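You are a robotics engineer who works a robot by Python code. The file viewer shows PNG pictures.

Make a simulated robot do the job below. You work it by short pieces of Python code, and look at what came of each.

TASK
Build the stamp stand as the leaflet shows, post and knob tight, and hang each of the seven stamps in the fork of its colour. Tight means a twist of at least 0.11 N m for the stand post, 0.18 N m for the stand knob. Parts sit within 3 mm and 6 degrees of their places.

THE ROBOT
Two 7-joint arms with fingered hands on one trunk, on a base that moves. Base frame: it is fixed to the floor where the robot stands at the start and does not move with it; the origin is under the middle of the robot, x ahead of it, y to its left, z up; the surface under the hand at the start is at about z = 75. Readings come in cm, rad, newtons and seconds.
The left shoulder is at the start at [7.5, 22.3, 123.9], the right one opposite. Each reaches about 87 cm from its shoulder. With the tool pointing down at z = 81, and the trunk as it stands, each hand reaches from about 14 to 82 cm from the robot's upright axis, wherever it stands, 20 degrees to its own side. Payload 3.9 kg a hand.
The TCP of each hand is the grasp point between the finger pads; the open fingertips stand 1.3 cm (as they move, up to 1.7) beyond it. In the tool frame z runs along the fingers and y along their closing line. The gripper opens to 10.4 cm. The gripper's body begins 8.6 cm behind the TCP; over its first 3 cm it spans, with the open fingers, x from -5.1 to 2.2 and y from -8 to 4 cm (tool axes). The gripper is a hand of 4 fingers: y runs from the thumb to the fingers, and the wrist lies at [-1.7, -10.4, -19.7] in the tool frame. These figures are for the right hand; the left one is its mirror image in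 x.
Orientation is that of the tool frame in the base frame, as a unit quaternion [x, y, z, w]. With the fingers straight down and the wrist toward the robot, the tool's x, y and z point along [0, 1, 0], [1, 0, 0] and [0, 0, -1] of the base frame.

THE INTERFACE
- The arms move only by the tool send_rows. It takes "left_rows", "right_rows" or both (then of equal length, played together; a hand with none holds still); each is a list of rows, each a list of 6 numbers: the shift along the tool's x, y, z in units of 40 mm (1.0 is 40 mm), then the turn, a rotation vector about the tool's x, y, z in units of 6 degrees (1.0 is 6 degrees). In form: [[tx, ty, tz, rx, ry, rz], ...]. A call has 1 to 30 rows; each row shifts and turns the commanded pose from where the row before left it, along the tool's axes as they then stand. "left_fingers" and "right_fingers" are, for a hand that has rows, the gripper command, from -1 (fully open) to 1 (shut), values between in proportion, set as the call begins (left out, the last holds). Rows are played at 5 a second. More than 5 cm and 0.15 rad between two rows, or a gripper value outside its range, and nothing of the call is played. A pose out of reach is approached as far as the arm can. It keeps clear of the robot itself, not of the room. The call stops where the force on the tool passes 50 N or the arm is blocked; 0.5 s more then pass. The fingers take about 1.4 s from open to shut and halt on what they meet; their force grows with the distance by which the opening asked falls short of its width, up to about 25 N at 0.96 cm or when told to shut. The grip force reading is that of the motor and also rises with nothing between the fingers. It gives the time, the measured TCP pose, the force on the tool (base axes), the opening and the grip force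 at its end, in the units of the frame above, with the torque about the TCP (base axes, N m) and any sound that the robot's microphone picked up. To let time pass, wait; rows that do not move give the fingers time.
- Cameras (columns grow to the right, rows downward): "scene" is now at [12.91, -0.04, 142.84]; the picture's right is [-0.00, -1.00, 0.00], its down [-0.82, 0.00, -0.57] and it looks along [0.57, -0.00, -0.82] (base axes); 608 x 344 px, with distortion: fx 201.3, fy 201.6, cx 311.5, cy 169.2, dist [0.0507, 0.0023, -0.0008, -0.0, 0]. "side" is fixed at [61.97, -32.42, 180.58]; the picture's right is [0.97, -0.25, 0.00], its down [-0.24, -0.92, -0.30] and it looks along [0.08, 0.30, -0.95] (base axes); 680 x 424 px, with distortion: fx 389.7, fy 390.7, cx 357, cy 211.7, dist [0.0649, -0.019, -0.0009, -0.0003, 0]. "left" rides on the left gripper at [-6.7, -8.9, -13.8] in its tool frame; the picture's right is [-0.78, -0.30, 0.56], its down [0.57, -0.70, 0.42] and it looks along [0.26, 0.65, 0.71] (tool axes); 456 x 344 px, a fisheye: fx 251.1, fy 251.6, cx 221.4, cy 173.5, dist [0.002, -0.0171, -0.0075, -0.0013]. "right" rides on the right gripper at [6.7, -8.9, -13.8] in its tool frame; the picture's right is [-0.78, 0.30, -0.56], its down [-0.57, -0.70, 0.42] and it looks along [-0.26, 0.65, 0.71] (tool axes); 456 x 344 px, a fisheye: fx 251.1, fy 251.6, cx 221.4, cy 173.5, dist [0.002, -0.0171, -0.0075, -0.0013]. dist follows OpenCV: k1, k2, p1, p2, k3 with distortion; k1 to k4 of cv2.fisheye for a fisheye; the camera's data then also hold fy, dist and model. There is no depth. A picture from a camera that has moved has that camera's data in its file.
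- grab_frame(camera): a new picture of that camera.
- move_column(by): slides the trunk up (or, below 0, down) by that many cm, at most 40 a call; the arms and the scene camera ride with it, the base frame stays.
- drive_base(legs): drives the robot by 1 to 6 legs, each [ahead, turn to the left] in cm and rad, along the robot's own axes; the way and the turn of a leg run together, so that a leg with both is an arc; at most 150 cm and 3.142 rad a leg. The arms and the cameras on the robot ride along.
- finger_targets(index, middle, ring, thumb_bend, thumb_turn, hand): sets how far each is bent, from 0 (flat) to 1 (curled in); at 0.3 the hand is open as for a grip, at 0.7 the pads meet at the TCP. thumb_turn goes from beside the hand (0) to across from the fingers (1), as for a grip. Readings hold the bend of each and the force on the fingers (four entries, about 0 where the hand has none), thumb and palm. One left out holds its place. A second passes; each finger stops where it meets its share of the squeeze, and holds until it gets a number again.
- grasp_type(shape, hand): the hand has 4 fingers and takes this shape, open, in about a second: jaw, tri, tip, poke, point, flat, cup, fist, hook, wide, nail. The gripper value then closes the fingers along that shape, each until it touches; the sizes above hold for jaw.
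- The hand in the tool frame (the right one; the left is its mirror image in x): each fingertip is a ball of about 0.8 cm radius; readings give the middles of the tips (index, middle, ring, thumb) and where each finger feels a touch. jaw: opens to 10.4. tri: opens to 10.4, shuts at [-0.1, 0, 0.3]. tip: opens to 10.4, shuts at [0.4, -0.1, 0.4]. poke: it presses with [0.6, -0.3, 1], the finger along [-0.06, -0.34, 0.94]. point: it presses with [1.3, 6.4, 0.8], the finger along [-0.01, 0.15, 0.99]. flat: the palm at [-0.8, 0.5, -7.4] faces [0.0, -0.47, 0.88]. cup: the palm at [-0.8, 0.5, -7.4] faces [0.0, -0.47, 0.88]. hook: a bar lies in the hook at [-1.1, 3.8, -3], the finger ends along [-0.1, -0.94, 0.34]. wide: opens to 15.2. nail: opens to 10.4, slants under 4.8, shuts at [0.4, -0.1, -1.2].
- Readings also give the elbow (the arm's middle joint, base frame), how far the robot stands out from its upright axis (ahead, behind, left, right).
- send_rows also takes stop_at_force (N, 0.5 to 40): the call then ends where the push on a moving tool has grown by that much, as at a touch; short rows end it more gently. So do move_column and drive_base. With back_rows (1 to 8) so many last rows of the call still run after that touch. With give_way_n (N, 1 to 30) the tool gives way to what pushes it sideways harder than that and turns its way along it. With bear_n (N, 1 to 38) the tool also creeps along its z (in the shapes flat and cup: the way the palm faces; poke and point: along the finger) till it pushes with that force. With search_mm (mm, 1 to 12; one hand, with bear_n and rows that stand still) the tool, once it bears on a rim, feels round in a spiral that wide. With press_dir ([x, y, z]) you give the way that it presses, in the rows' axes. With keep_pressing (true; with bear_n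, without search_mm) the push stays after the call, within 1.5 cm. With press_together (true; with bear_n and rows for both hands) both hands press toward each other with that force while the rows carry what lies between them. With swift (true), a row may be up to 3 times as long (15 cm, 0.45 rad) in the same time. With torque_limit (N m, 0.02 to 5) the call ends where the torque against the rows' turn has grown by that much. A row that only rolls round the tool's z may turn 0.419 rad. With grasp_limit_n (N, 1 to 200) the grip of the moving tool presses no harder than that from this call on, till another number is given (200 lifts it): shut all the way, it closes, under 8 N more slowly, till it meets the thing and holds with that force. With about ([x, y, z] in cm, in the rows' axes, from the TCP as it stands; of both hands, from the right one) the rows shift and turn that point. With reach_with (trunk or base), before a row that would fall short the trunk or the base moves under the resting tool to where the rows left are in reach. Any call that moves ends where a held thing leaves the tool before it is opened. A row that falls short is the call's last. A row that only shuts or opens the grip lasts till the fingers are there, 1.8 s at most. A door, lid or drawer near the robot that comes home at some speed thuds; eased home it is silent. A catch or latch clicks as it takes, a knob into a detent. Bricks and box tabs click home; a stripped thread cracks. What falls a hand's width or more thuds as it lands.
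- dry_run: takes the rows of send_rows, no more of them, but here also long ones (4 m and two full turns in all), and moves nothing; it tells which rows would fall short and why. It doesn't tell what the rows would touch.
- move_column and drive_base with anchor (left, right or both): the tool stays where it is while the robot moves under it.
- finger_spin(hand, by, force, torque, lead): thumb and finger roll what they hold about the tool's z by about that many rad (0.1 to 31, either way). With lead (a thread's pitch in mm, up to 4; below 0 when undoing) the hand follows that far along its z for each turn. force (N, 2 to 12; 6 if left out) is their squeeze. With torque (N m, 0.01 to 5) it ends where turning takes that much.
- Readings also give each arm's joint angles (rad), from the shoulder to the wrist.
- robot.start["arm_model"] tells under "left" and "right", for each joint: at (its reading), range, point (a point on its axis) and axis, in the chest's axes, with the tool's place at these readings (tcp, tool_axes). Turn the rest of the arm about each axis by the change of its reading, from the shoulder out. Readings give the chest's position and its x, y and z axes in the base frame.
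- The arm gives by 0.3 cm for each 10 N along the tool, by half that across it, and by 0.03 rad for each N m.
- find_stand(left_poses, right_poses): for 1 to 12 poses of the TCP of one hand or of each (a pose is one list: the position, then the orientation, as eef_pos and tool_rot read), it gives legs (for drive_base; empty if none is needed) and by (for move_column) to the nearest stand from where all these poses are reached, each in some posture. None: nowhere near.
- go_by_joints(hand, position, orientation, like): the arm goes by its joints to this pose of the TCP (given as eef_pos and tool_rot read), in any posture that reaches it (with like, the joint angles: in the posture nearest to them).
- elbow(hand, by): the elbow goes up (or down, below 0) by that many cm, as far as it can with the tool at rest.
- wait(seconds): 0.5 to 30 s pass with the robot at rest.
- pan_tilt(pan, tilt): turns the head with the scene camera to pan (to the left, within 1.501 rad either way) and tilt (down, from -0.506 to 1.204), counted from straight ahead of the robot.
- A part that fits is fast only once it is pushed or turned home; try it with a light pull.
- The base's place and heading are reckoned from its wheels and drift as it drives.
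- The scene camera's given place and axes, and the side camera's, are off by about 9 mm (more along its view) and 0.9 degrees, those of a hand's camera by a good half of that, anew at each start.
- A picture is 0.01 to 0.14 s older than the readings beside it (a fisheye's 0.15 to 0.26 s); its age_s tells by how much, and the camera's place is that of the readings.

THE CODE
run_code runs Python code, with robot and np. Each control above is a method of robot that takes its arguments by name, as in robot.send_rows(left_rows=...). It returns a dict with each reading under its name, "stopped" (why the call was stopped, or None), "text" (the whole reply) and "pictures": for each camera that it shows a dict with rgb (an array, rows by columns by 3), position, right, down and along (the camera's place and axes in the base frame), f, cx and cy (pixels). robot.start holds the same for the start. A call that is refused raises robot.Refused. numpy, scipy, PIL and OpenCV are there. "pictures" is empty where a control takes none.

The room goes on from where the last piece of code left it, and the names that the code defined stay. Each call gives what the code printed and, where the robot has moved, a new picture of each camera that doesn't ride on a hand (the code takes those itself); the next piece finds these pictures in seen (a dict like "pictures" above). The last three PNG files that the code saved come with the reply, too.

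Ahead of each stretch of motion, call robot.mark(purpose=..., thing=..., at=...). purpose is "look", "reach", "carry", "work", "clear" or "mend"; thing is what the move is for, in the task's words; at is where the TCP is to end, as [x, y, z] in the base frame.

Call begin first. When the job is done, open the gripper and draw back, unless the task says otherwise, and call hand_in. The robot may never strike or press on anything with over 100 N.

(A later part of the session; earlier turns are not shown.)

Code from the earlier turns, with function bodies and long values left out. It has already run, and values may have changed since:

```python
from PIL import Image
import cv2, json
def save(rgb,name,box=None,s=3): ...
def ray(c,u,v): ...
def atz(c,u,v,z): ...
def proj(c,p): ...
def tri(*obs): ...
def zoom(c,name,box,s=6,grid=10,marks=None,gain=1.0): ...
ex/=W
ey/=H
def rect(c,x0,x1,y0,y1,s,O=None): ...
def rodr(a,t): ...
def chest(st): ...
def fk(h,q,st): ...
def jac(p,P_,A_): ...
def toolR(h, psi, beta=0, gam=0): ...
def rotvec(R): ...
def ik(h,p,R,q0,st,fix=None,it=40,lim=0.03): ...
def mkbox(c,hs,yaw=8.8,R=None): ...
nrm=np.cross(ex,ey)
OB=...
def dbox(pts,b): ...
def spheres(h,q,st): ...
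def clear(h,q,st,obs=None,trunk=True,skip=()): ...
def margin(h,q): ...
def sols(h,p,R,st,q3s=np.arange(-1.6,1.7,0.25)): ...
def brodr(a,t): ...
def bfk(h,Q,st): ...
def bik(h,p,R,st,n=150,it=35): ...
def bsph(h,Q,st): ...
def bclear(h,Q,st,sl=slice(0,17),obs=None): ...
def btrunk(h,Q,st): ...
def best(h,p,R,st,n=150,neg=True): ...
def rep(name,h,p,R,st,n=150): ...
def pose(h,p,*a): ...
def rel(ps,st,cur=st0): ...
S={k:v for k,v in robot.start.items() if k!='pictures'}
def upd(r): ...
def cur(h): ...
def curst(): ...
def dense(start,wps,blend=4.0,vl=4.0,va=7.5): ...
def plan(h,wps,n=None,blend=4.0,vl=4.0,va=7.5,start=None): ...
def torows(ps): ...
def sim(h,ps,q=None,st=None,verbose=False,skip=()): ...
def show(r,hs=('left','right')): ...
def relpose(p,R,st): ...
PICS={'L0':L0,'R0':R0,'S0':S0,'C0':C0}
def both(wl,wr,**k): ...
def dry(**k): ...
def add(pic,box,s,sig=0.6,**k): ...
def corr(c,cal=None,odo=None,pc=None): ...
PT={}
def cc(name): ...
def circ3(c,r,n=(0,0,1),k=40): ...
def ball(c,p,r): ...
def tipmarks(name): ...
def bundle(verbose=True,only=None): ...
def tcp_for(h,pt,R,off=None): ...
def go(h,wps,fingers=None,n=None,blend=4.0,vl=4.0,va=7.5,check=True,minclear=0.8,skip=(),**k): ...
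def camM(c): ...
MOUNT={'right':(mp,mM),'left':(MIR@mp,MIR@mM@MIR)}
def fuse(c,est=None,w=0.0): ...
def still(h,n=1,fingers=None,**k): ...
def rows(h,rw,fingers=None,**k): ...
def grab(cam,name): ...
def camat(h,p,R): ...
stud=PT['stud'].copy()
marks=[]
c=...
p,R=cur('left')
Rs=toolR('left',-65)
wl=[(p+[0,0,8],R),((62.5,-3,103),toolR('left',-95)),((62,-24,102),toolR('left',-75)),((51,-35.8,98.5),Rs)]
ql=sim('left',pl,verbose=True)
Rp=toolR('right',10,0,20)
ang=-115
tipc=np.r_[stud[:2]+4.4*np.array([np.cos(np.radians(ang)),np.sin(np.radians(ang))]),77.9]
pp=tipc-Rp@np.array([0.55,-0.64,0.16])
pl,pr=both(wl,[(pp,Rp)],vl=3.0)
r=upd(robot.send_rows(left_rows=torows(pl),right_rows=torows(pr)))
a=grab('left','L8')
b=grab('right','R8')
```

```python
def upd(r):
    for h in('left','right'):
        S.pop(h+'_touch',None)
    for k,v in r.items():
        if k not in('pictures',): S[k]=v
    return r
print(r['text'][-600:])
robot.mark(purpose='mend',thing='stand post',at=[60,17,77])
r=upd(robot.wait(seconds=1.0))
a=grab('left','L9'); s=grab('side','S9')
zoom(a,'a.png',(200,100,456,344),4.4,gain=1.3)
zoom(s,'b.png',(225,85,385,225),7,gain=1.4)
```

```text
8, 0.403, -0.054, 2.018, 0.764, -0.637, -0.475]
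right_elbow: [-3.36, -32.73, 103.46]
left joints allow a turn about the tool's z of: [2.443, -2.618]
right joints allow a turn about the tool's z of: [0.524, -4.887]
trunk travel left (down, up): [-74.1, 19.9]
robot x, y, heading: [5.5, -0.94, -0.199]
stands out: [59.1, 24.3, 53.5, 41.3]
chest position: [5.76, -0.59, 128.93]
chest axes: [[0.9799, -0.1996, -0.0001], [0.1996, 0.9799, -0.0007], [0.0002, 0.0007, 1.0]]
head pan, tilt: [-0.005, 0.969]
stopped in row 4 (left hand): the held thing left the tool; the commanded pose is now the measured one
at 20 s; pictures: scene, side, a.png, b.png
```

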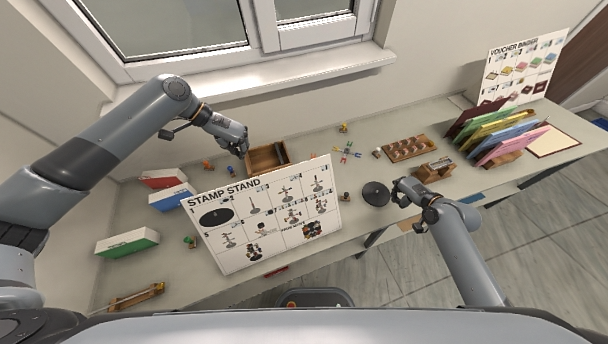

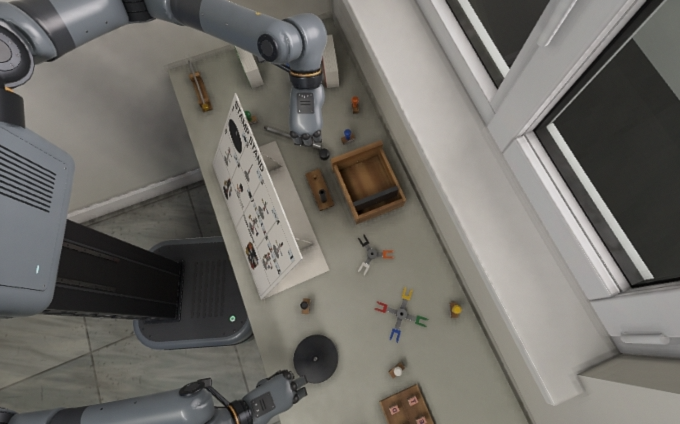

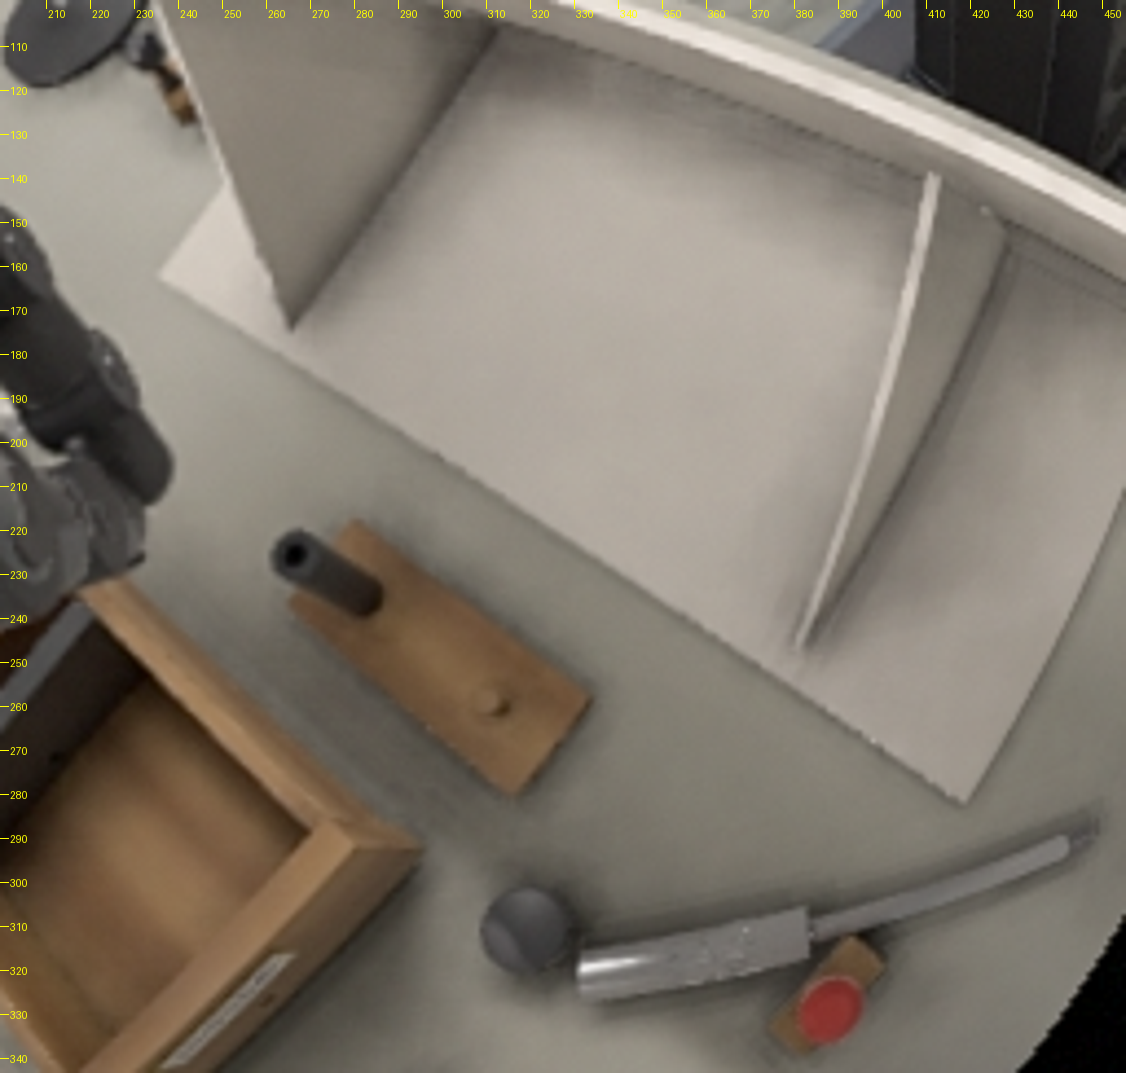

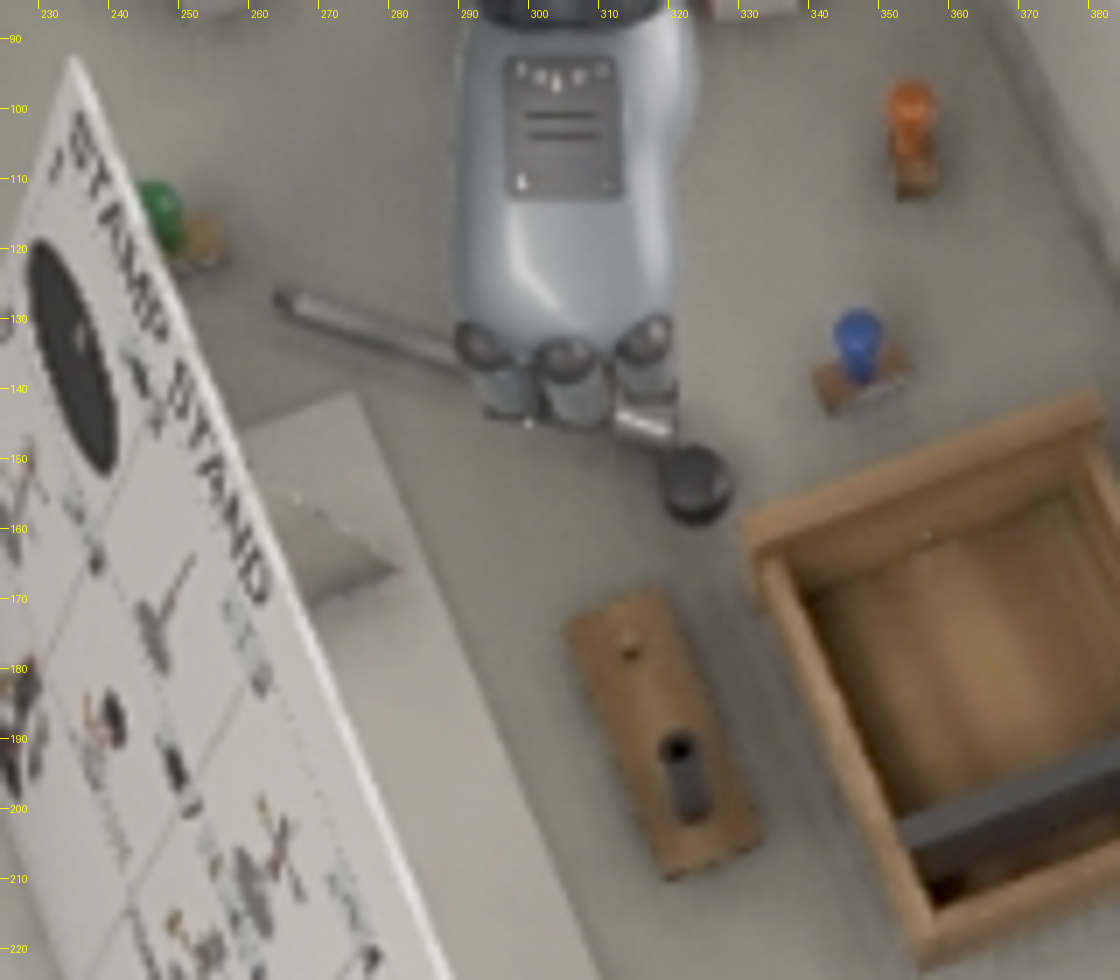

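```python
a=grab('left','L10'); s=grab('side','S10')
print('changed px',(np.abs(a['rgb'].astype(int)-PICS['L9']['rgb'].astype(int)).max(2)>30).sum())
zoom(a,'a.png',(300,260,456,344),7.5,gain=1.3)
OB['black']=mkbox((50.8,-22.8,77.7),(1.1,2.1,2.6),-20)
for hd,x,y in ((-11.4,5.76,-0.55),(-22,5.76,-0.55),(-32,5.76,-0.55)):
  for z in (108,118,128):
    for psi in (25,40,55):
        st=(x,y,np.radians(hd),z); R=toolR('left',psi,85); q=best('left',(50.5,-35.6,82),R,st,100)
        if q is not None: print(hd,z,psi,q.round(2),'arm',bclear('left',q[None],st).round(1),'trunk',btrunk('left',q[None],st).round(1),clear('left',q,st,trunk=False),margin('left',q),'elb',fk('left',q,st)[2][3].round(0),'wr',fk('left',q,st)[2][5].round(0))
```

```text
changed px 0
-11.4 108 25 [ 1.46 -0.02 -2.1   1.44 -0.09 -1.52 -2.41] arm [-1.9] trunk [10.5] (-1.9, 'table', 'fore') (0.38, 2) elb [ 43.   4. 102.] wr [ 33. -22.  82.]
-11.4 108 40 [ 1.07 -0.14 -1.79  1.19 -0.35 -1.65 -2.73] arm [-1.5] trunk [7.3] (-1.5, 'leaflet', 'fore') (0.26, 2) elb [38.  5. 93.] wr [ 30. -27.  82.]
-11.4 118 25 [ 1.02 -0.11 -2.03  1.   -0.46 -1.34 -2.46] arm [-2.1] trunk [7.1] (-2.1, 'table', 'fore') (0.29, 2) elb [ 38.   6. 101.] wr [ 33. -22.  82.]
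-11.4 118 40 [ 0.98 -0.32 -2.08  0.78 -0.22 -1.52 -2.48] arm [-1.3] trunk [4.] (-1.3, 'table', 'fore') (0.08, 2) elb [ 33.   2. 100.] wr [ 30. -27.  82.]
-22 108 25 [ 1.47  0.17 -2.13  1.6  -0.05 -1.65 -2.35] arm [-1.6] trunk [12.6] (-1.6, 'table', 'fore') (0.36, 6) elb [ 46.   1. 104.] wr [ 33. -22.  82.]
-22 108 40 [ 1.84 -0.2  -2.33  1.54  0.71 -1.7  -2.02] arm [0.3] trunk [8.6] (0.3, 'table', 'fore') (0.2, 2) elb [ 38.  -8. 110.] wr [ 30. -27.  82.]
-22 108 55 [ 1.53 -0.21 -2.11  1.26  0.6  -1.94 -2.27] arm [1.8] trunk [8.6] (1.8, 'table', 'fore') (0.07, 6) elb [ 39.  -7. 103.] wr [ 28. -33.  82.]
-22 118 25 [ 1.11  0.07 -2.11  1.22 -0.31 -1.52 -2.37] arm [-1.8] trunk [10.1] (-1.8, 'table', 'fore') (0.46, 3) elb [ 43.   3. 103.] wr [ 33. -22.  82.]
-22 118 40 [ 0.77 -0.08 -1.72  0.94 -0.59 -1.58 -2.63] arm [-1.5] trunk [5.5] (-1.5, 'table', 'fore') (0.32, 2) elb [36.  3. 97.] wr [ 30. -27.  82.]
-22 118 55 [ 0.94 -0.36 -2.02  0.64  0.   -1.75 -2.46] arm [1.5] trunk [3.3] (1.5, 'table', 'fore') (0.05, 2) elb [ 32.  -3. 100.] wr [ 28. -33.  82.]
-22 128 25 [ 0.77 -0.16 -2.11  0.57 -0.53 -1.27 -2.24] arm [-1.4] trunk [4.] (-1.4, 'leaflet', 'fore') (0.24, 2) elb [ 34.   3. 106.] wr [ 33. -22.  82.]
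-32 108 25 [ 1.62  0.25 -2.3   1.78  0.16 -1.76 -2.13] arm [-1.3] trunk [13.4] (-1.3, 'leaflet', 'fore') (0.25, 6) elb [ 48.  -5. 108.] wr [ 33. -22.  82.]
-32 108 40 [ 1.93 -0.12 -2.42  1.71  0.89 -1.7  -1.85] arm [1.2] trunk [9.] (1.2, 'table', 'fore') (0.14, 3) elb [ 38. -13. 113.] wr [ 30. -27.  82.]
-32 108 55 [ 0.63 -0.04 -1.26  1.17 -0.86 -1.86 -2.97] arm [-3.] trunk [5.1] (-3.0, 'leaflet', 'fore') (0.03, 7) elb [35.  1. 85.] wr [ 28. -33.  82.]
-32 118 25 [ 1.2   0.21 -2.21  1.4  -0.15 -1.68 -2.25] arm [-1.4] trunk [12.4] (-1.4, 'leaflet', 'fore') (0.33, 6) elb [ 46.  -1. 106.] wr [ 33. -22.  82.]
-32 118 40 [ 1.42 -0.1  -2.42  1.33  0.53 -1.78 -2.01] arm [0.3] trunk [9.7] (0.3, 'table', 'fore') (0.14, 3) elb [ 41.  -9. 110.] wr [ 30. -27.  82.]
-32 118 55 [ 0.61 -0.15 -1.38  0.78 -0.76 -1.76 -2.68] arm [1.4] trunk [3.1] (1.4, 'table', 'fore') (0.25, 2) elb [32. -1. 95.] wr [ 28. -33.  82.]
-32 128 25 [ 0.88  0.04 -2.21  0.86 -0.3  -1.48 -2.19] arm [-1.3] trunk [8.] (-1.3, 'leaflet', 'fore') (0.36, 3) elb [ 40.  -0. 108.] wr [ 33. -22.  82.]
-32 128 40 [ 0.73 -0.17 -2.05  0.55 -0.26 -1.53 -2.29] arm [-0.9] trunk [3.5] (-0.9, 'table', 'fore') (0.24, 2) elb [ 33.  -2. 106.] wr [ 30. -27.  82.]
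at 20 s; pictures: a.png
```

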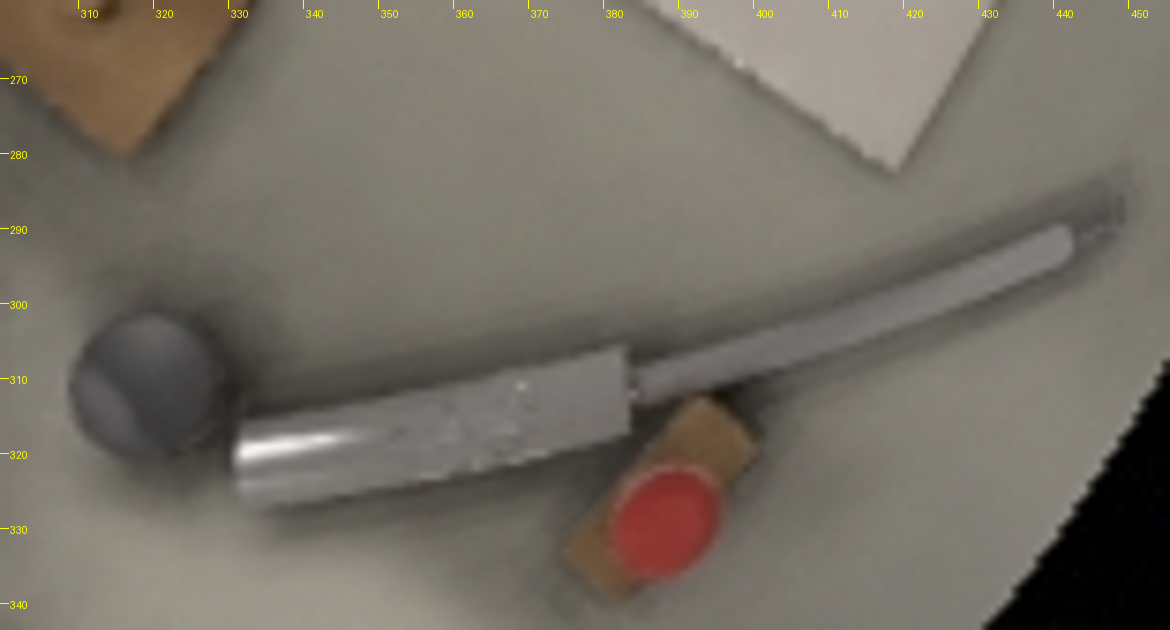

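```python
def px(box,s,x,y): return box[0]+x/s-.5,box[1]+y/s-.5
a=cc('L10'); B=(300,260)
E0=atz(a,*px(B,7.5,237,461),75.8);E1=atz(a,*px(B,7.5,628,390),75.75);E2=atz(a,*px(B,7.5,1072,243),75.4);E3=atz(a,*px(B,7.5,1120,200),75.35)
print(E0,E1,E2,E3,np.linalg.norm(E1-E0),np.linalg.norm(E2-E1),np.linalg.norm(E3-E2))
print('dia',np.linalg.norm(atz(a,*px(B,7.5,440,392),75.8)-atz(a,*px(B,7.5,452,476),75.8)))
print('knob',atz(a,*px(B,7.5,143,388),76.3),'red head',atz(a,*px(B,7.5,668,523),79.6),'red block',[atz(a,*px(B,7.5,*u),76.4).round(2) for u in [(705,396),(762,446),(625,598),(562,550)]])
s=cc('S10'); print('side',atz(s,*px((225,85),7,274,298),75.35),atz(s,*px((225,85),7,675,437),75.8))
robot.mark(purpose='mend',thing='stand post',at=[62.6,22,76.2])
r=upd(robot.grasp_type(shape='tri',hand='left')); print(S['left_fingertips'],S['left_bend'],S['left_grip_width'])
```

```text
[65.09069969 20.3867123  75.8       ] [58.75890314 24.96819321 75.75      ] [50.86746581 30.58760495 75.4       ] [49.61304355 30.94647831 75.35      ] 7.815632720657117 9.694074033460318 1.305704907167066
dia 1.748060333862123
knob [65.4505871  17.93965411 76.3       ] red head [59.63458597 27.1511462  79.6       ] red block [array([57.8, 26.2, 76.4]), array([57.66, 27.9 , 76.4 ]), array([61.3 , 28.22, 76.4 ]), array([61.57, 26.45, 76.4 ])]
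side [49.88917503 31.38251867 75.35      ] [64.95269744 20.53444283 75.8       ]
[[-1.17, 5.31, 0.4], [1.12, 5.12, 0.46], [2.92, -0.77, -5.53], [-0.02, -5.85, 0.22]] [0.35, 0.36, 0.96, 0.33, 0.98] 9.61
at 20 s; pictures: scene, side
```

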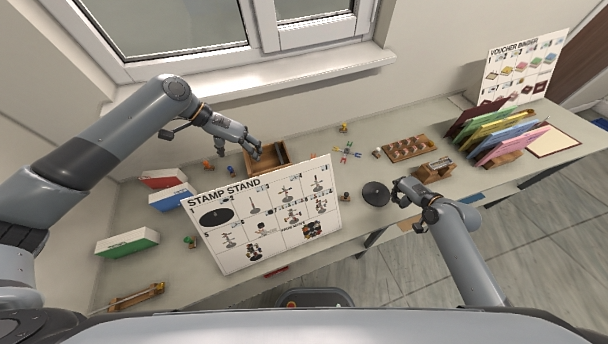

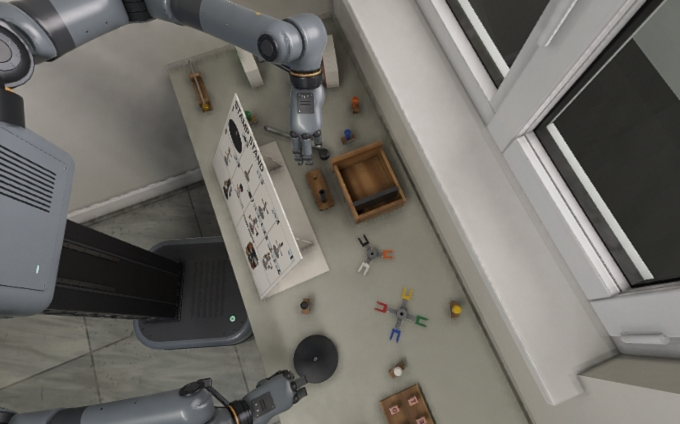

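```python
OB['leaflet']=mkbox((np.array([48.7,25.7,101.4])+PT['leafR'])/2+ey*16,(21.2,16.2,0.4),R=np.stack([ex,ey,nrm],1))
OB['drawer']=mkbox((75.2,5.3,78.5),(7.8,9.2,3.7))
ud=(E1-E0)/np.linalg.norm(E1-E0); psiP=np.degrees(np.arctan2(ud[1],ud[0]))+90-360; print(psiP)
Rk=toolR('left',psiP); gp=E0+3.0*ud
TRI={'left':np.array([0.1,-0.05,0.33]),'right':np.array([-0.1,-0.05,0.33])}
tp=gp-Rk@TRI['left']; print(tp)
st=curst(); st2=(st[0],st[1],st[2],st[3]-8)
q=sim('left',plan('left',[(tp+[0,0,14],Rk)]))
p1=(tp+[0,0,6],Rk)
qp=sim('left',plan('left',[(tp,Rk)],start=p1),q=q,st=st2,verbose=True)
def rehearse(hp,phl,q0,st):
    Rh=toolR('left',phl+90,90)
    w=[(tp+[0,0,22],Rk),((61,10,108),toolR('left',-70,15)),((52,-15,113),toolR('left',-25,55)),((hp[0],hp[1],hp[2]+3),Rh),(hp,Rh)]
    ps=plan('left',w,start=(tp,Rk)); print(hp,phl); return ps,sim('left',ps,q=q0,st=st)
for hp,phl in [((45,-28,104),-85),((45,-25,108),-95),((44,-30,96),-80),((48,-22,110),-100)]:
    ps,q=rehearse(hp,phl,qp,st2)
    rep('  best L','left',hp,toolR('left',phl+90,90),st2,100)
    rep('  best R','right',np.array(hp)+[0,0,3.7],toolR('right',50-90,90),st2,100)
for ph in (25,40,55): rep('standR%d'%ph,'right',(50.5,-35.6,83),toolR('right',ph-90,90),st2,100)
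```

```text
-125.88826918722035
[62.5499379  22.16340837 76.1108077 ]
left sim: rows 5 maxerr 0.0 worst (2.0, 'sill', 'wrist') at 4 end q [ 0.56  1.   -0.57  1.37  1.77 -1.62 -1.73] elb [ 37.  38. 117.] minmargin (0.39, 6)
[62.5 22.2 80.6] [ 0.56  0.97 -0.58  1.33  1.75 -1.6  -1.75] 0.0 (2.9, 'sill', 'wrist')
[62.5 22.2 77.6] [ 0.56  0.92 -0.61  1.26  1.72 -1.57 -1.81] 0.0 (3.4, 'leaflet', 'fore')
[62.5 22.2 76.1] [ 0.56  0.9  -0.62  1.21  1.7  -1.56 -1.84] 0.0 (2.6, 'table', 'hand')
left sim: rows 3 maxerr 0.0 worst (2.6, 'table', 'hand') at 2 end q [ 0.56  0.9  -0.62  1.21  1.7  -1.56 -1.84] elb [ 37.  36. 107.] minmargin (0.41, 6)
(45, -28, 104) -85
left sim: rows 29 maxerr 0.02 worst (0.6, 'trunk', 'fore') at 27 end q [-0.13 -0.01 -0.97  1.91 -0.88 -0.37  2.31] elb [14. 18. 92.] minmargin (0.13, 4)
    best L [ 0.08  0.17 -1.04  1.91 -0.99 -0.51  2.66] arm [10.1] trunk [2.8] (5.2, 'leaflet', 'hand') (0.34, 7) elb [21. 21. 92.]
    best R [-0.73  1.59  0.06  2.3  -1.59 -0.55 -1.88] arm [24.7] trunk [18.1] (16.9, 'leaflet', 'hand') (0.22, 4) elb [ -2. -51. 122.]
(45, -25, 108) -95
left sim: rows 29 maxerr 0.01 worst (1.8, 'sill', 'wrist') at 2 end q [ 0.05  0.23 -0.95  2.15 -0.35 -0.48  2.06] elb [21. 23. 92.] minmargin (0.12, 4)
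    best L [ 0.08  0.25 -0.96  2.15 -0.39 -0.48  2.13] arm [9.6] trunk [4.] (5.2, 'leaflet', 'hand') (0.37, 4) elb [22. 24. 92.]
    best R [-1.05  1.79  0.41  2.41 -1.32 -0.68 -2.02] arm [24.9] trunk [15.4] (15.9, 'leaflet', 'hand') (0.1, 1) elb [  1. -51. 127.]
(44, -30, 96) -80
left sim: rows 30 maxerr 3.37 worst (-6.3, 'trunk', 'upper') at 29 end q [-0.65 -0.37 -0.87  1.65 -0.83  0.09  1.72] elb [ 2.  9. 98.] minmargin (0.03, 2)
    best L [ 1.45  0.2  -2.17  1.75 -0.46 -1.53 -2.32] arm [5.3] trunk [9.5] (3.9, 'leaflet', 'hand') (0.39, 3) elb [ 46.  10. 116.]
    best R [-0.56  1.39 -0.2   2.12 -1.97 -0.53 -1.69] arm [19.] trunk [19.5] (16.8, 'leaflet', 'hand') (0.39, 4) elb [ -3. -50. 116.]
(48, -22, 110) -100
left sim: rows 28 maxerr 0.01 worst (1.8, 'sill', 'wrist') at 2 end q [ 0.17  0.39 -0.84  2.24  0.01 -0.48  1.94] elb [26. 27. 94.] minmargin (0.13, 4)
    best L [ 0.25  0.49 -0.89  2.21 -0.15 -0.43  2.2 ] arm [6.] trunk [11.1] (3.9, 'leaflet', 'hand') (0.3, 4) elb [29. 29. 96.]
    best R [-0.53  2.42 -0.05  2.46 -0.96 -1.08 -1.84] arm [22.3] trunk [14.6] (13.3, 'leaflet', 'hand') (0.06, 4) elb [ 13. -45. 139.]
  standR25 [-0.2   0.84 -0.61  1.55 -1.84 -0.73 -2.08] arm [1.6] trunk [18.5] (1.6, 'table', 'wrist') (0.93, 7) elb [  1. -43. 100.]
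  standR40 [-0.35 -0.03  0.28  1.83  1.74 -0.64 -0.11] arm [1.6] trunk [5.] (1.6, 'table', 'wrist') (0.37, 2) elb [  1. -22.  93.]
  standR55 [-0.25  0.15  0.3   1.69  1.84 -0.87 -0.08] arm [1.5] trunk [8.6] (1.5, 'table', 'wrist') (0.55, 2) elb [  2. -28.  93.]
at 20 s; pictures: none, as the robot has not moved
```

```python
qR=np.array(S['right_joint angles'])
def simq(h,ps,q,st):
    w=(99,);mm=(9,0);me=0;wt=99
    for p,R in ps[1:]:
        q,e=ik(h,p,R,q,st); w=min(w,clear(h,q,st,trunk=False)); mm=min(mm,margin(h,q)); me=max(me,e); wt=min(wt,btrunk(h,q[None],st)[0])
    return q,w,mm,round(me,1),round(wt,1)
for zt in (129,136):
  st3=(st[0],st[1],st[2],zt)
  for hp,phl,phr in [((54,-27,111),-85,60),((57,-24,111),-80,65),((52,-30,111),-75,65),((48,-30,105),-72,70)]:
    Rh=toolR('left',phl+90,90); s0=(tp+[0,0,zt-121+1],Rk)
    w=[(tp+[-1,-2,zt-121+12],toolR('left',-108)),((61,8,108),toolR('left',-70,15)),((56,-12,115),toolR('left',-25,55)),((hp[0],hp[1],hp[2]+1),Rh),(hp,Rh)]
    q,w_,mm,me,wt=simq('left',plan('left',w,start=s0),qp,st3); print(zt,hp,'L',q.round(2),w_,mm,me,wt)
    Rr=toolR('right',phr-90,90); pr_=np.array(hp)+[0,0,3.7]
    ps=plan('right',[(pr_-Rr[:,2]*6,Rr),(pr_,Rr)],start=(cur('right')[0]+[0,0,zt-129],cur('right')[1]))
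    q,w_,mm,me,wt=simq('right',ps,qR,st3); print('      R',q.round(2),w_,mm,me,wt)
    q,w_,mm,me,wt=simq('right',plan('right',[((50.5,-35.6,83+zt-129),toolR('right',55-90,90))],start=ps[-1]),q,st3); print('      R stand',q.round(2),w_,mm,me,wt)
```

```text
129 (54, -27, 111) L [-0.05 -0.15 -0.74  1.83 -0.29 -0.32  1.71] (2.4, 'sill', 'wrist') (0.25, 2) 0.0 -0.8
      R [-0.2   0.17  0.09  2.35  1.1  -0.81  0.87] (10.8, 'table', 'hand') (0.16, 4) 0.0 8.6
      R stand [-0.1   0.11  0.4   1.31  1.92 -1.01 -0.37] (1.5, 'table', 'wrist') (0.2, 4) 0.0 7.8
129 (57, -24, 111) L [-0.06 -0.16 -0.67  1.83 -0.33 -0.32  1.72] (2.4, 'sill', 'wrist') (0.24, 2) 0.0 -0.9
      R [-0.08  0.15  0.04  2.25  1.1  -0.85  0.85] (10.8, 'table', 'hand') (0.26, 4) 0.0 8.2
      R stand [-0.1   0.1   0.41  1.31  1.9  -1.02 -0.36] (1.5, 'table', 'wrist') (0.28, 4) 0.0 7.6
129 (52, -30, 111) L [-0.23 -0.37 -0.75  1.64 -1.21 -0.19  2.35] (2.4, 'sill', 'wrist') (0.03, 2) 0.3 -5.0
      R [-0.22  0.34  0.21  2.3   1.43 -0.83  0.78] (10.8, 'table', 'hand') (0.21, 4) 0.0 11.9
      R stand [-0.1   0.11  0.4   1.31  1.92 -1.01 -0.37] (1.5, 'table', 'wrist') (0.24, 4) 0.0 8.0
129 (48, -30, 105) L [-0.72 -0.37 -0.88  1.68 -0.42  0.05  1.19] (2.4, 'sill', 'wrist') (0.03, 2) 11.3 -8.1
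      R [-0.34  0.37  0.24  2.22  1.73 -0.89  0.47] (10.5, 'table', 'hand') (0.3, 4) 0.0 12.4
      R stand [-0.11  0.12  0.38  1.3   1.94 -1.   -0.38] (1.5, 'table', 'wrist') (0.34, 4) 0.0 8.4
136 (54, -27, 111) L [-0.14 -0.2  -0.69  1.71 -0.01 -0.17  1.34] (4.1, 'sill', 'wrist') (0.2, 2) 0.0 -1.7
      R [-0.26  0.17  0.07  2.21  1.29 -0.72  0.61] (14.0, 'cradle', 'hand') (0.3, 4) 0.0 8.5
      R stand [-0.1   0.11  0.39  1.31  1.93 -1.01 -0.37] (8.0, 'cradle', 'hand') (0.34, 4) 0.0 7.9
136 (57, -24, 111) L [-0.15 -0.23 -0.61  1.72 -0.04 -0.16  1.35] (4.1, 'sill', 'wrist') (0.17, 2) 0.0 -2.2
      R [-0.14  0.14  0.03  2.12  1.28 -0.77  0.6 ] (14.0, 'cradle', 'hand') (0.39, 4) 0.0 8.1
      R stand [-0.1   0.1   0.41  1.31  1.91 -1.02 -0.37] (8.0, 'cradle', 'hand') (0.42, 4) 0.0 7.6
136 (52, -30, 111) L [-0.43 -0.37 -0.71  1.58 -0.48  0.    1.4 ] (2.8, 'leaflet', 'hand') (0.03, 2) 8.7 -5.9
      R [-0.26  0.31  0.17  2.16  1.57 -0.8   0.52] (13.9, 'cradle', 'hand') (0.35, 4) 0.0 11.3
      R stand [-0.11  0.12  0.39  1.3   1.93 -1.   -0.37] (8.0, 'cradle', 'hand') (0.39, 4) 0.0 8.2
136 (48, -30, 105) L [-0.52 -0.37 -0.77  1.59  0.29  0.12  0.63] (3.8, 'leaflet', 'hand') (0.03, 2) 6.8 -7.1
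      R [-0.34  0.34  0.2   2.03  1.83 -0.91  0.23] (13.7, 'cradle', 'hand') (0.48, 4) 0.0 11.7
      R stand [-0.11  0.14  0.36  1.3   1.97 -0.98 -0.38] (8.0, 'cradle', 'hand') (0.53, 4) 0.0 8.7
at 20 s; pictures: none, as the robot has not moved
```

```python
robot.mark(purpose='mend',thing='stand post',at=[62.55,22.16,81])
r=upd(robot.grasp_type(shape='tri',hand='right'))
Rr=toolR('right',58-90,90); HP=np.array([56,-22,113.]); 
pw=HP+[0,0,3.7-4]-Rr[:,2]*9
pl,pr=both([(tp+[-0.7,-2,19],toolR('left',-110)),(tp+[0,0,13],Rk)],[((47,-37,92),toolR('right',0,15,25)),(pw,Rr)])
sim('left',pl); sim('right',pr)
r=upd(robot.send_rows(left_rows=torows(pl),right_rows=torows(pr),left_fingers=0.3,right_fingers=0.0)); show(r); print(S['left_fingertips'])
a=grab('left','L11')
zoom(a,'a.png',(180,130,400,330),5,marks=proj(a,[E0,E1,E2,gp]),gain=1.3)
```

```text
left sim: rows 14 maxerr 0.01 worst (1.9, 'sill', 'wrist') at 13 end q [ 0.55  0.98 -0.57  1.35  1.75 -1.61 -1.75] elb [ 37.  38. 116.] minmargin (0.4, 6)
right sim: rows 14 maxerr 0.0 worst (7.9, 'trunk', 'upper') at 13 end q [-0.26  0.01  0.22  2.37  1.19 -0.94  0.71] elb [  3. -24. 100.] minmargin (0.14, 4)
t 25.2 stopped None
left [62.45 22.22 89.2 ] psi -125.9 z [-0.001 -0.002 -1.   ] F [0.3, 0.2, -0.2] T [0.0, 0.0, 0.03] w 3.52 gf 0.1 ff [0.1, 0.0, 0.0, 0.1, 0.0, 0.0]
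   q [ 0.545  0.976 -0.555  1.356  1.744 -1.611 -1.742] elb [36.45, 38.01, 116.21] (2.0, 'sill', 'wrist') chest z 128.71
right [ 51.4  -29.51 112.7 ] psi -31.9 z [ 0.529  0.849 -0.001] F [0.5, -0.3, -1.2] T [0.0, 0.01, 0.01] w 5.21 gf 0.1 ff [0.1, 0.0, 0.1, 0.0, 0.0, 0.0]
   q [-0.307  0.208  0.152  2.367  1.239 -0.768  0.789] elb [0.36, -28.76, 101.22] (11.4, 'trunk', 'upper') chest z 128.71
   left joints allow a turn about the tool's z of : [1.745, -5.411]
   right joints allow a turn about the tool's z of : [2.269, -3.665]
[[-0.92, 2.58, 0.45], [1.08, 2.49, 0.38], [2.98, -0.66, -5.36], [0.0, -2.67, 0.26]]
at 25 s; pictures: scene, side, a.png
```

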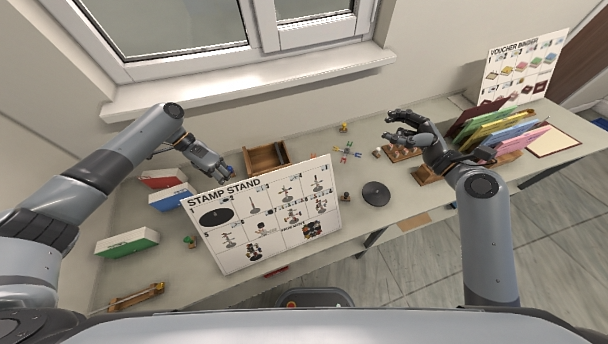

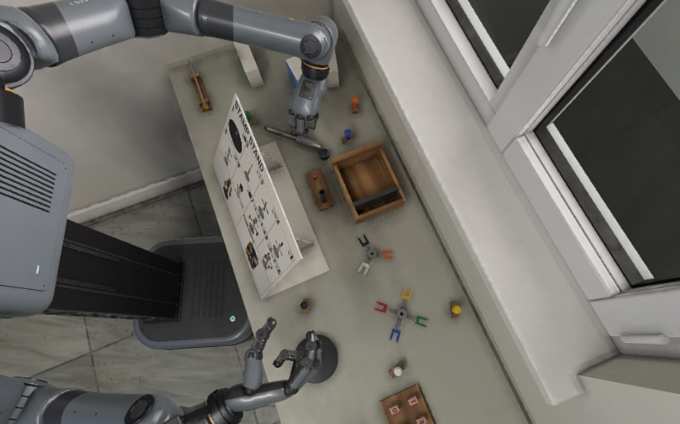

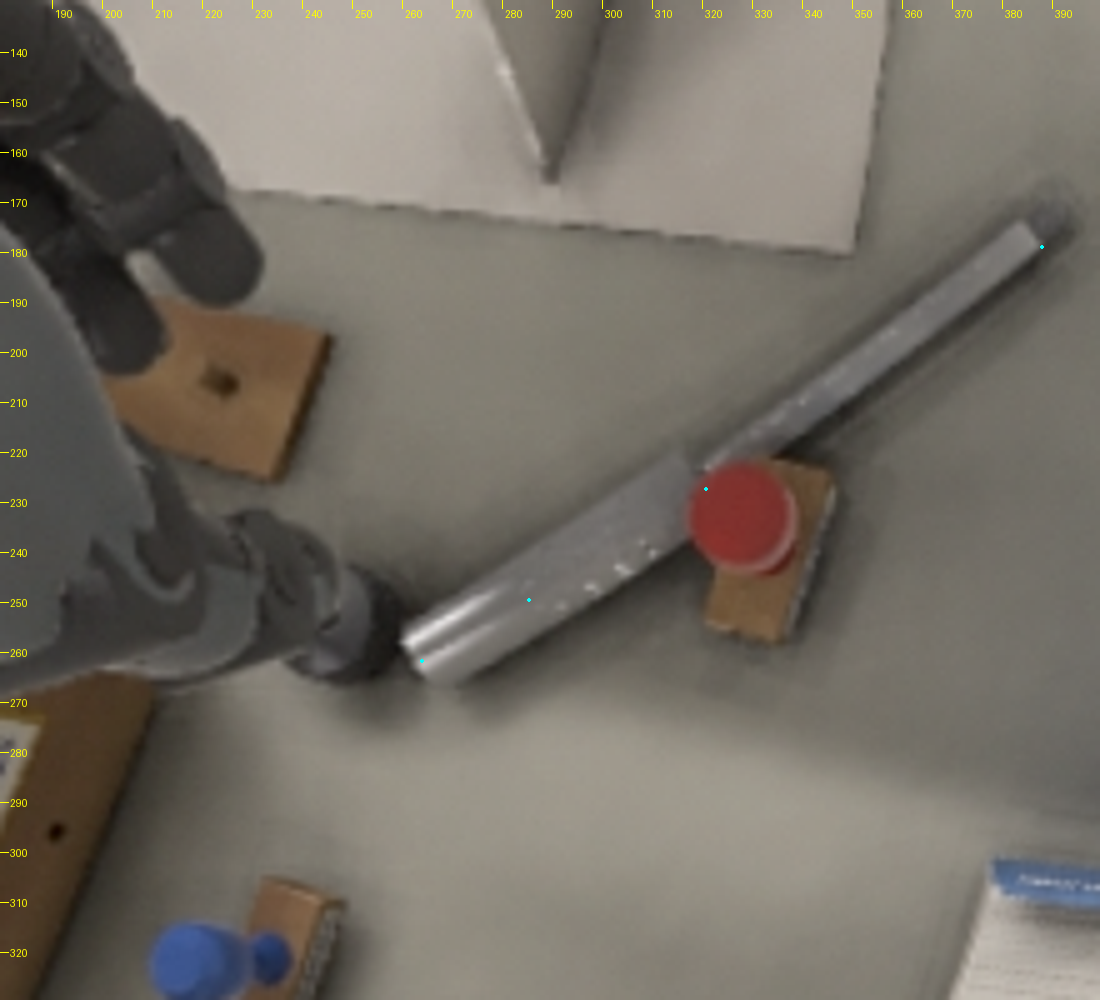

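```python
a=cc('L11'); B=(180,130)
m1=atz(a,*px(B,5,424,662),75.8); m2=atz(a,*px(B,5,665,512),75.78); print(m1,m2,np.degrees(np.arctan2(*(m2-m1)[1::-1])))
robot.mark(purpose='mend',thing='stand post',at=[62.55,22.16,76.2])
r=upd(robot.move_column(by=-8)); show(r,('left',))
gp=m1+3.0*(m2-m1)/np.linalg.norm(m2-m1); tp=gp-Rk@TRI['left']; print(tp)
go('left',[(np.r_[tp[:2],77.2],Rk)],vl=2)
go('left',[(np.r_[tp[:2],75.6],Rk)],vl=0.25,blend=0.1,stop_at_force=2.5)
a=grab('left','L12'); print(S['left_fingertips'])
zoom(a,'a.png',(160,130,340,290),6,marks=np.vstack([tipmarks('L12'),proj(a,[m1,m2,gp])]),gain=1.3)
```

```text
[65.08597006 20.43181779 75.8       ] [59.58088032 24.2964528  75.78      ] 144.9307125748021
t 26.8 stopped None
left [62.38 22.18 81.32] psi -125.9 z [ 0.002 -0.001 -1.   ] F [-0.2, -0.2, -0.3] T [0.01, -0.02, 0.05] w 3.52 gf 0.0 ff [0.1, 0.0, 0.1, 0.0, 0.0, 0.0]
   q [ 0.552  0.981 -0.571  1.351  1.752 -1.602 -1.747] elb [36.69, 37.9, 108.63] (2.7, 'sill', 'wrist') chest z 121.02
[62.52028095 22.17362257 76.12107966]
clear (3.0, 'sill', 'wrist')
t 28.1 stopped None
left [62.51 22.22 77.11] psi -125.9 z [ 0.001 -0.003 -1.   ] F [-0.3, -0.3, 0.6] T [0.02, -0.05, 0.0] w 3.52 gf 0.1 ff [0.1, 0.1, 0.0, 0.0, 0.0, 0.0]
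   q [ 0.557  0.904 -0.607  1.232  1.702 -1.567 -1.826] elb [36.97, 36.45, 106.78] (3.0, 'leaflet', 'fore') chest z 121.12
   left joints allow a turn about the tool's z of : [1.571, -5.411]
clear (2.1, 'table', 'hand')
t 29.8 stopped stopped in row 6 (left hand): the force on the tool changed by as much as was asked; the commanded pose now lies on the row's line, as far along as the tool got
left [62.73 22.35 76.26] psi -125.7 z [ 0.002 -0.001 -1.   ] F [0.5, 0.5, -0.2] T [-0.02, 0.0, 0.01] w 3.51 gf 0.2 ff [0.1, 0.0, 0.0, 0.1, 0.6, 0.1]
   q [ 0.559  0.89  -0.613  1.208  1.691 -1.56  -1.841] elb [37.04, 36.0, 106.68] (2.8, 'leaflet', 'fore') chest z 121.12
   left_touch : [None, None, None, [-0.37, -3.03, 1.3]]
   left joints allow a turn about the tool's z of : [1.571, -5.236]
   stopped in row 6 (left hand) : the force on the tool changed by as much as was asked; the commanded pose now lies on the row's line, as far along as the tool got
[[-0.92, 2.58, 0.45], [1.08, 2.49, 0.38], [2.98, -0.66, -5.36], [0.0, -2.67, 0.26]]
at 30 s; pictures: scene, side, a.png
```

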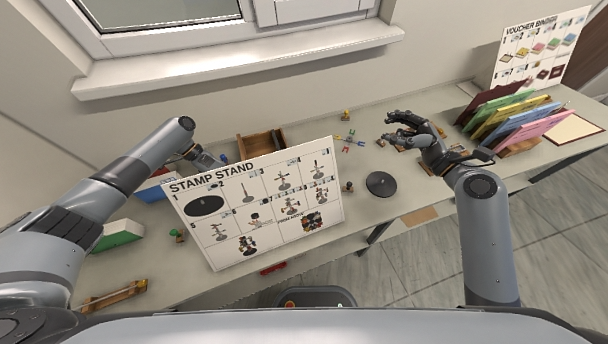

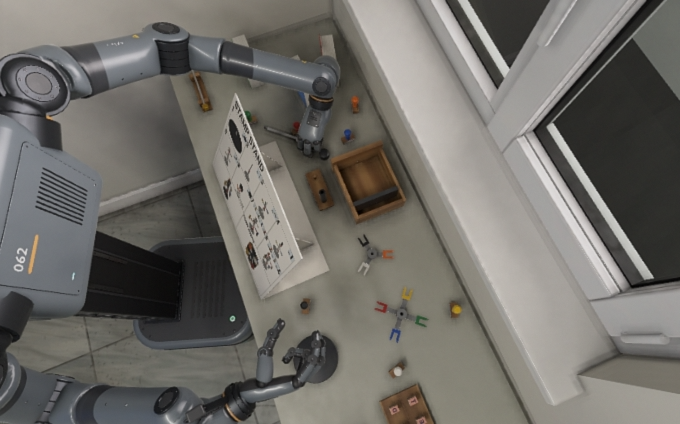

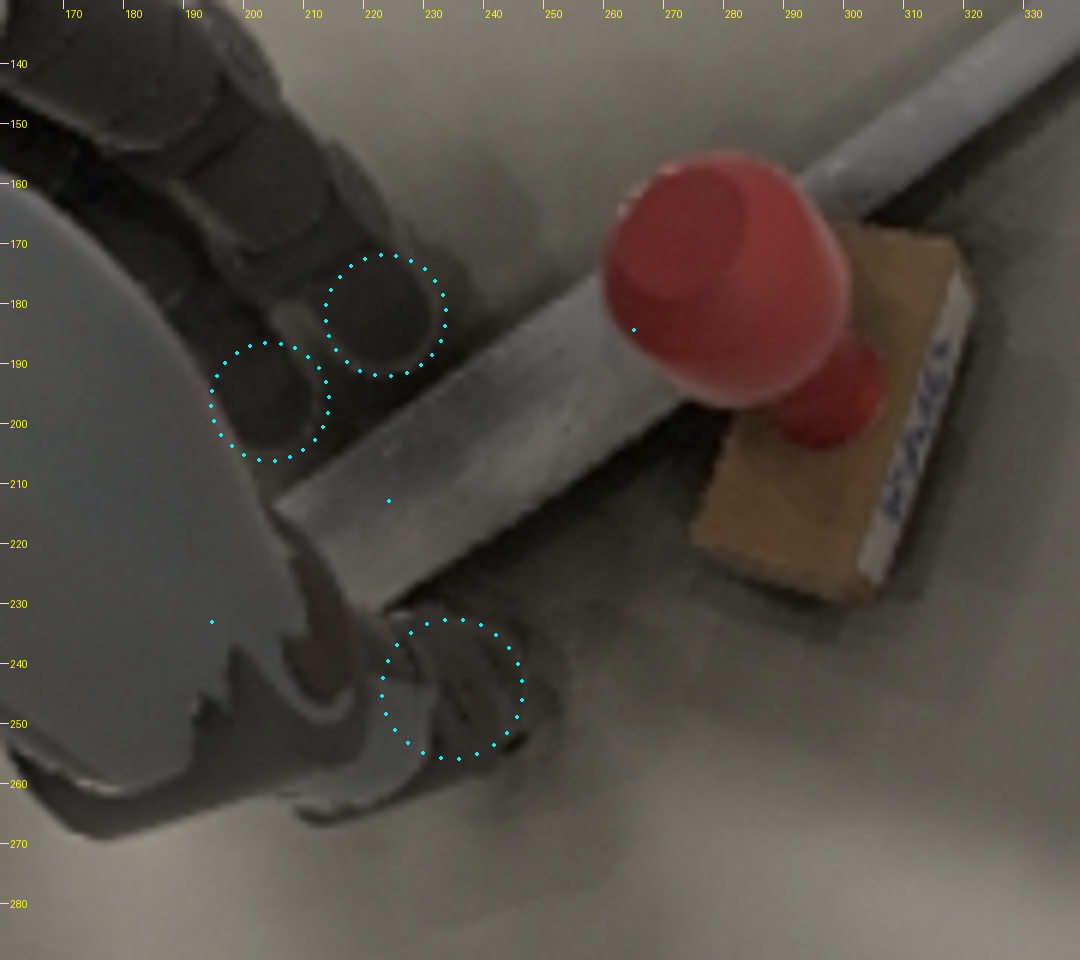

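```python
robot.mark(purpose='mend',thing='stand post',at=[62.6,22.2,78])
still('left',4,fingers=1,grasp_limit_n=16,bear_n=3)
a=grab('left','L13')
zoom(a,'a.png',(160,130,340,290),6,marks=tipmarks('L13'),gain=1.3)
```

```text
t 31.8 stopped None
left [62.73 22.32 76.26] psi -125.7 z [ 0.002 -0.001 -1.   ] F [0.0, 1.4, 2.4] T [0.01, -0.01, -0.04] w 1.09 gf 16.1 ff [7.7, 7.8, 0.0, 0.0, 16.9, 0.0]
   q [ 0.56   0.888 -0.613  1.206  1.691 -1.56  -1.841] elb [37.04, 36.0, 106.68] (2.8, 'leaflet', 'fore') chest z 121.12
   left_mean force : [0.29, 0.9, 2.14]
   left_touch : [[-0.87, 0.8, 0.43], [1.08, 0.77, 0.48], None, [0.0, -1.03, 0.4]]
   right_mean force : [-0.16, 0.23, 0.23]
   left joints allow a turn about the tool's z of : [1.571, -5.236]
   tips [[-0.75, 1.36, 0.41], [1.14, 1.25, 0.43], [3.04, -0.71, -6.13], [0.03, -1.5, 0.29]]
at 32 s; pictures: scene, side, a.png
```

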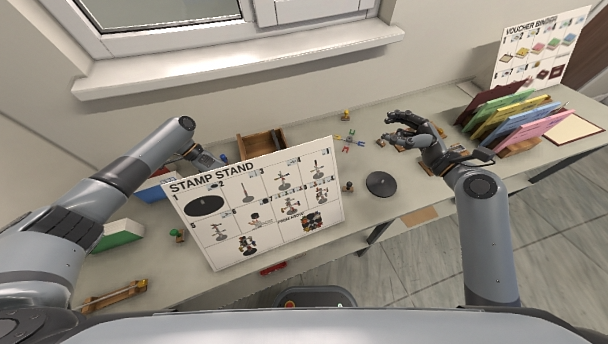

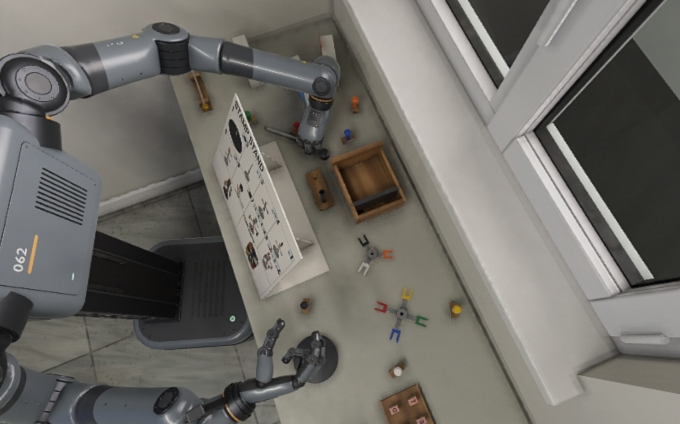

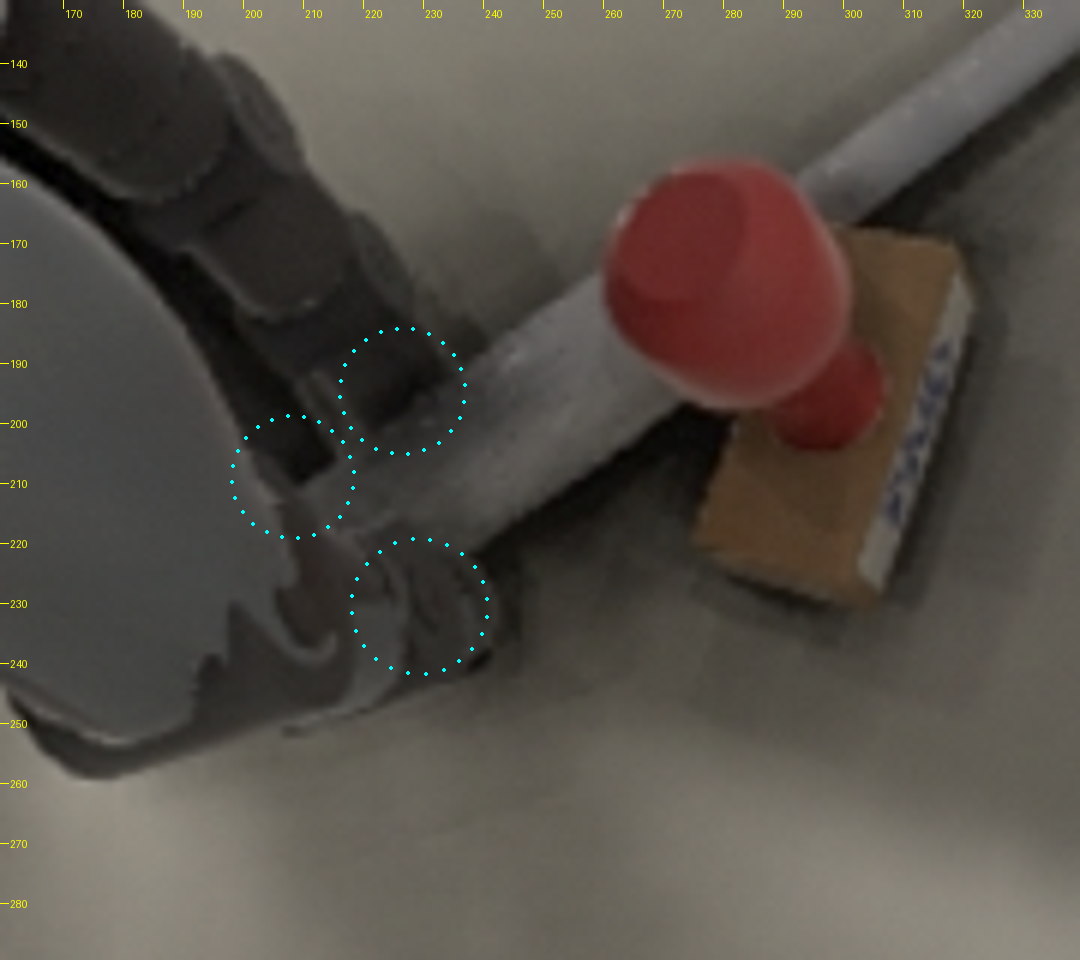

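```python
p,R=cur('left')
go('left',[(p+[0,0,1.6]+R[:,1]*0.5,R)],vl=0.5,blend=0.1); print(S['left_fingertips'])
a=grab('left','L14')
r=upd(robot.wait(seconds=2.0)); show(r,('left',)); print(S['left_fingertips'],S.get('left_touch'))
b=grab('left','L15')
Image.fromarray(np.hstack([cv2.resize(PICS[k]['rgb'][70:270,180:420],None,fx=2.3,fy=2.3,interpolation=cv2.INTER_CUBIC) for k in('L13','L14')])).save('a.png')
Image.fromarray(np.hstack([cv2.resize(PICS[k]['rgb'][70:270,180:420],None,fx=2.3,fy=2.3,interpolation=cv2.INTER_CUBIC) for k in('L14','L15')])).save('b.png')
```

```text
clear (2.9, 'leaflet', 'fore')
t 33.4 stopped None
left [62.3  21.85 77.67] psi -125.9 z [-0.006 -0.004 -1.   ] F [-0.7, -0.1, -1.7] T [-0.06, -0.05, -0.01] w 1.06 gf 15.9 ff [7.9, 8.3, 0.0, 0.0, 16.4, 0.0]
   q [ 0.546  0.918 -0.595  1.271  1.707 -1.574 -1.799] elb [36.83, 36.61, 107.41] (3.2, 'leaflet', 'fore') chest z 121.12
   left_touch : [[-0.85, 0.77, 0.42], [1.15, 0.84, 0.38], None, [-0.04, -1.07, 0.26]]
   left joints allow a turn about the tool's z of : [1.571, -5.411]
[[-0.75, 1.36, 0.41], [1.13, 1.26, 0.3], [3.03, -0.43, -6.56], [0.02, -1.56, 0.34]]
t 35.4 stopped None
left [62.29 21.84 77.67] psi -125.9 z [-0.006 -0.004 -1.   ] F [-0.3, 0.0, -1.9] T [-0.04, -0.03, 0.0] w 1.14 gf 16.0 ff [7.8, 8.3, 0.0, 0.0, 16.0, 0.1]
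   q [ 0.546  0.918 -0.595  1.271  1.707 -1.574 -1.799] elb [36.83, 36.61, 107.41] (3.2, 'leaflet', 'fore') chest z 121.12
   left_mean force : [0.05, -0.09, -1.6]
   left_touch : [[-0.82, 0.74, 0.4], [1.07, 0.78, 0.34], None, [0.06, -1.02, 0.32]]
   right_mean force : [-0.11, -0.08, -0.05]
[[-0.75, 1.36, 0.41], [1.1, 1.34, 0.4], [3.03, -0.43, -6.56], [0.12, -1.65, 0.27]] [[-0.82, 0.74, 0.4], [1.07, 0.78, 0.34], None, [0.06, -1.02, 0.32]]
at 35 s; pictures: scene, side, a.png, b.png
```

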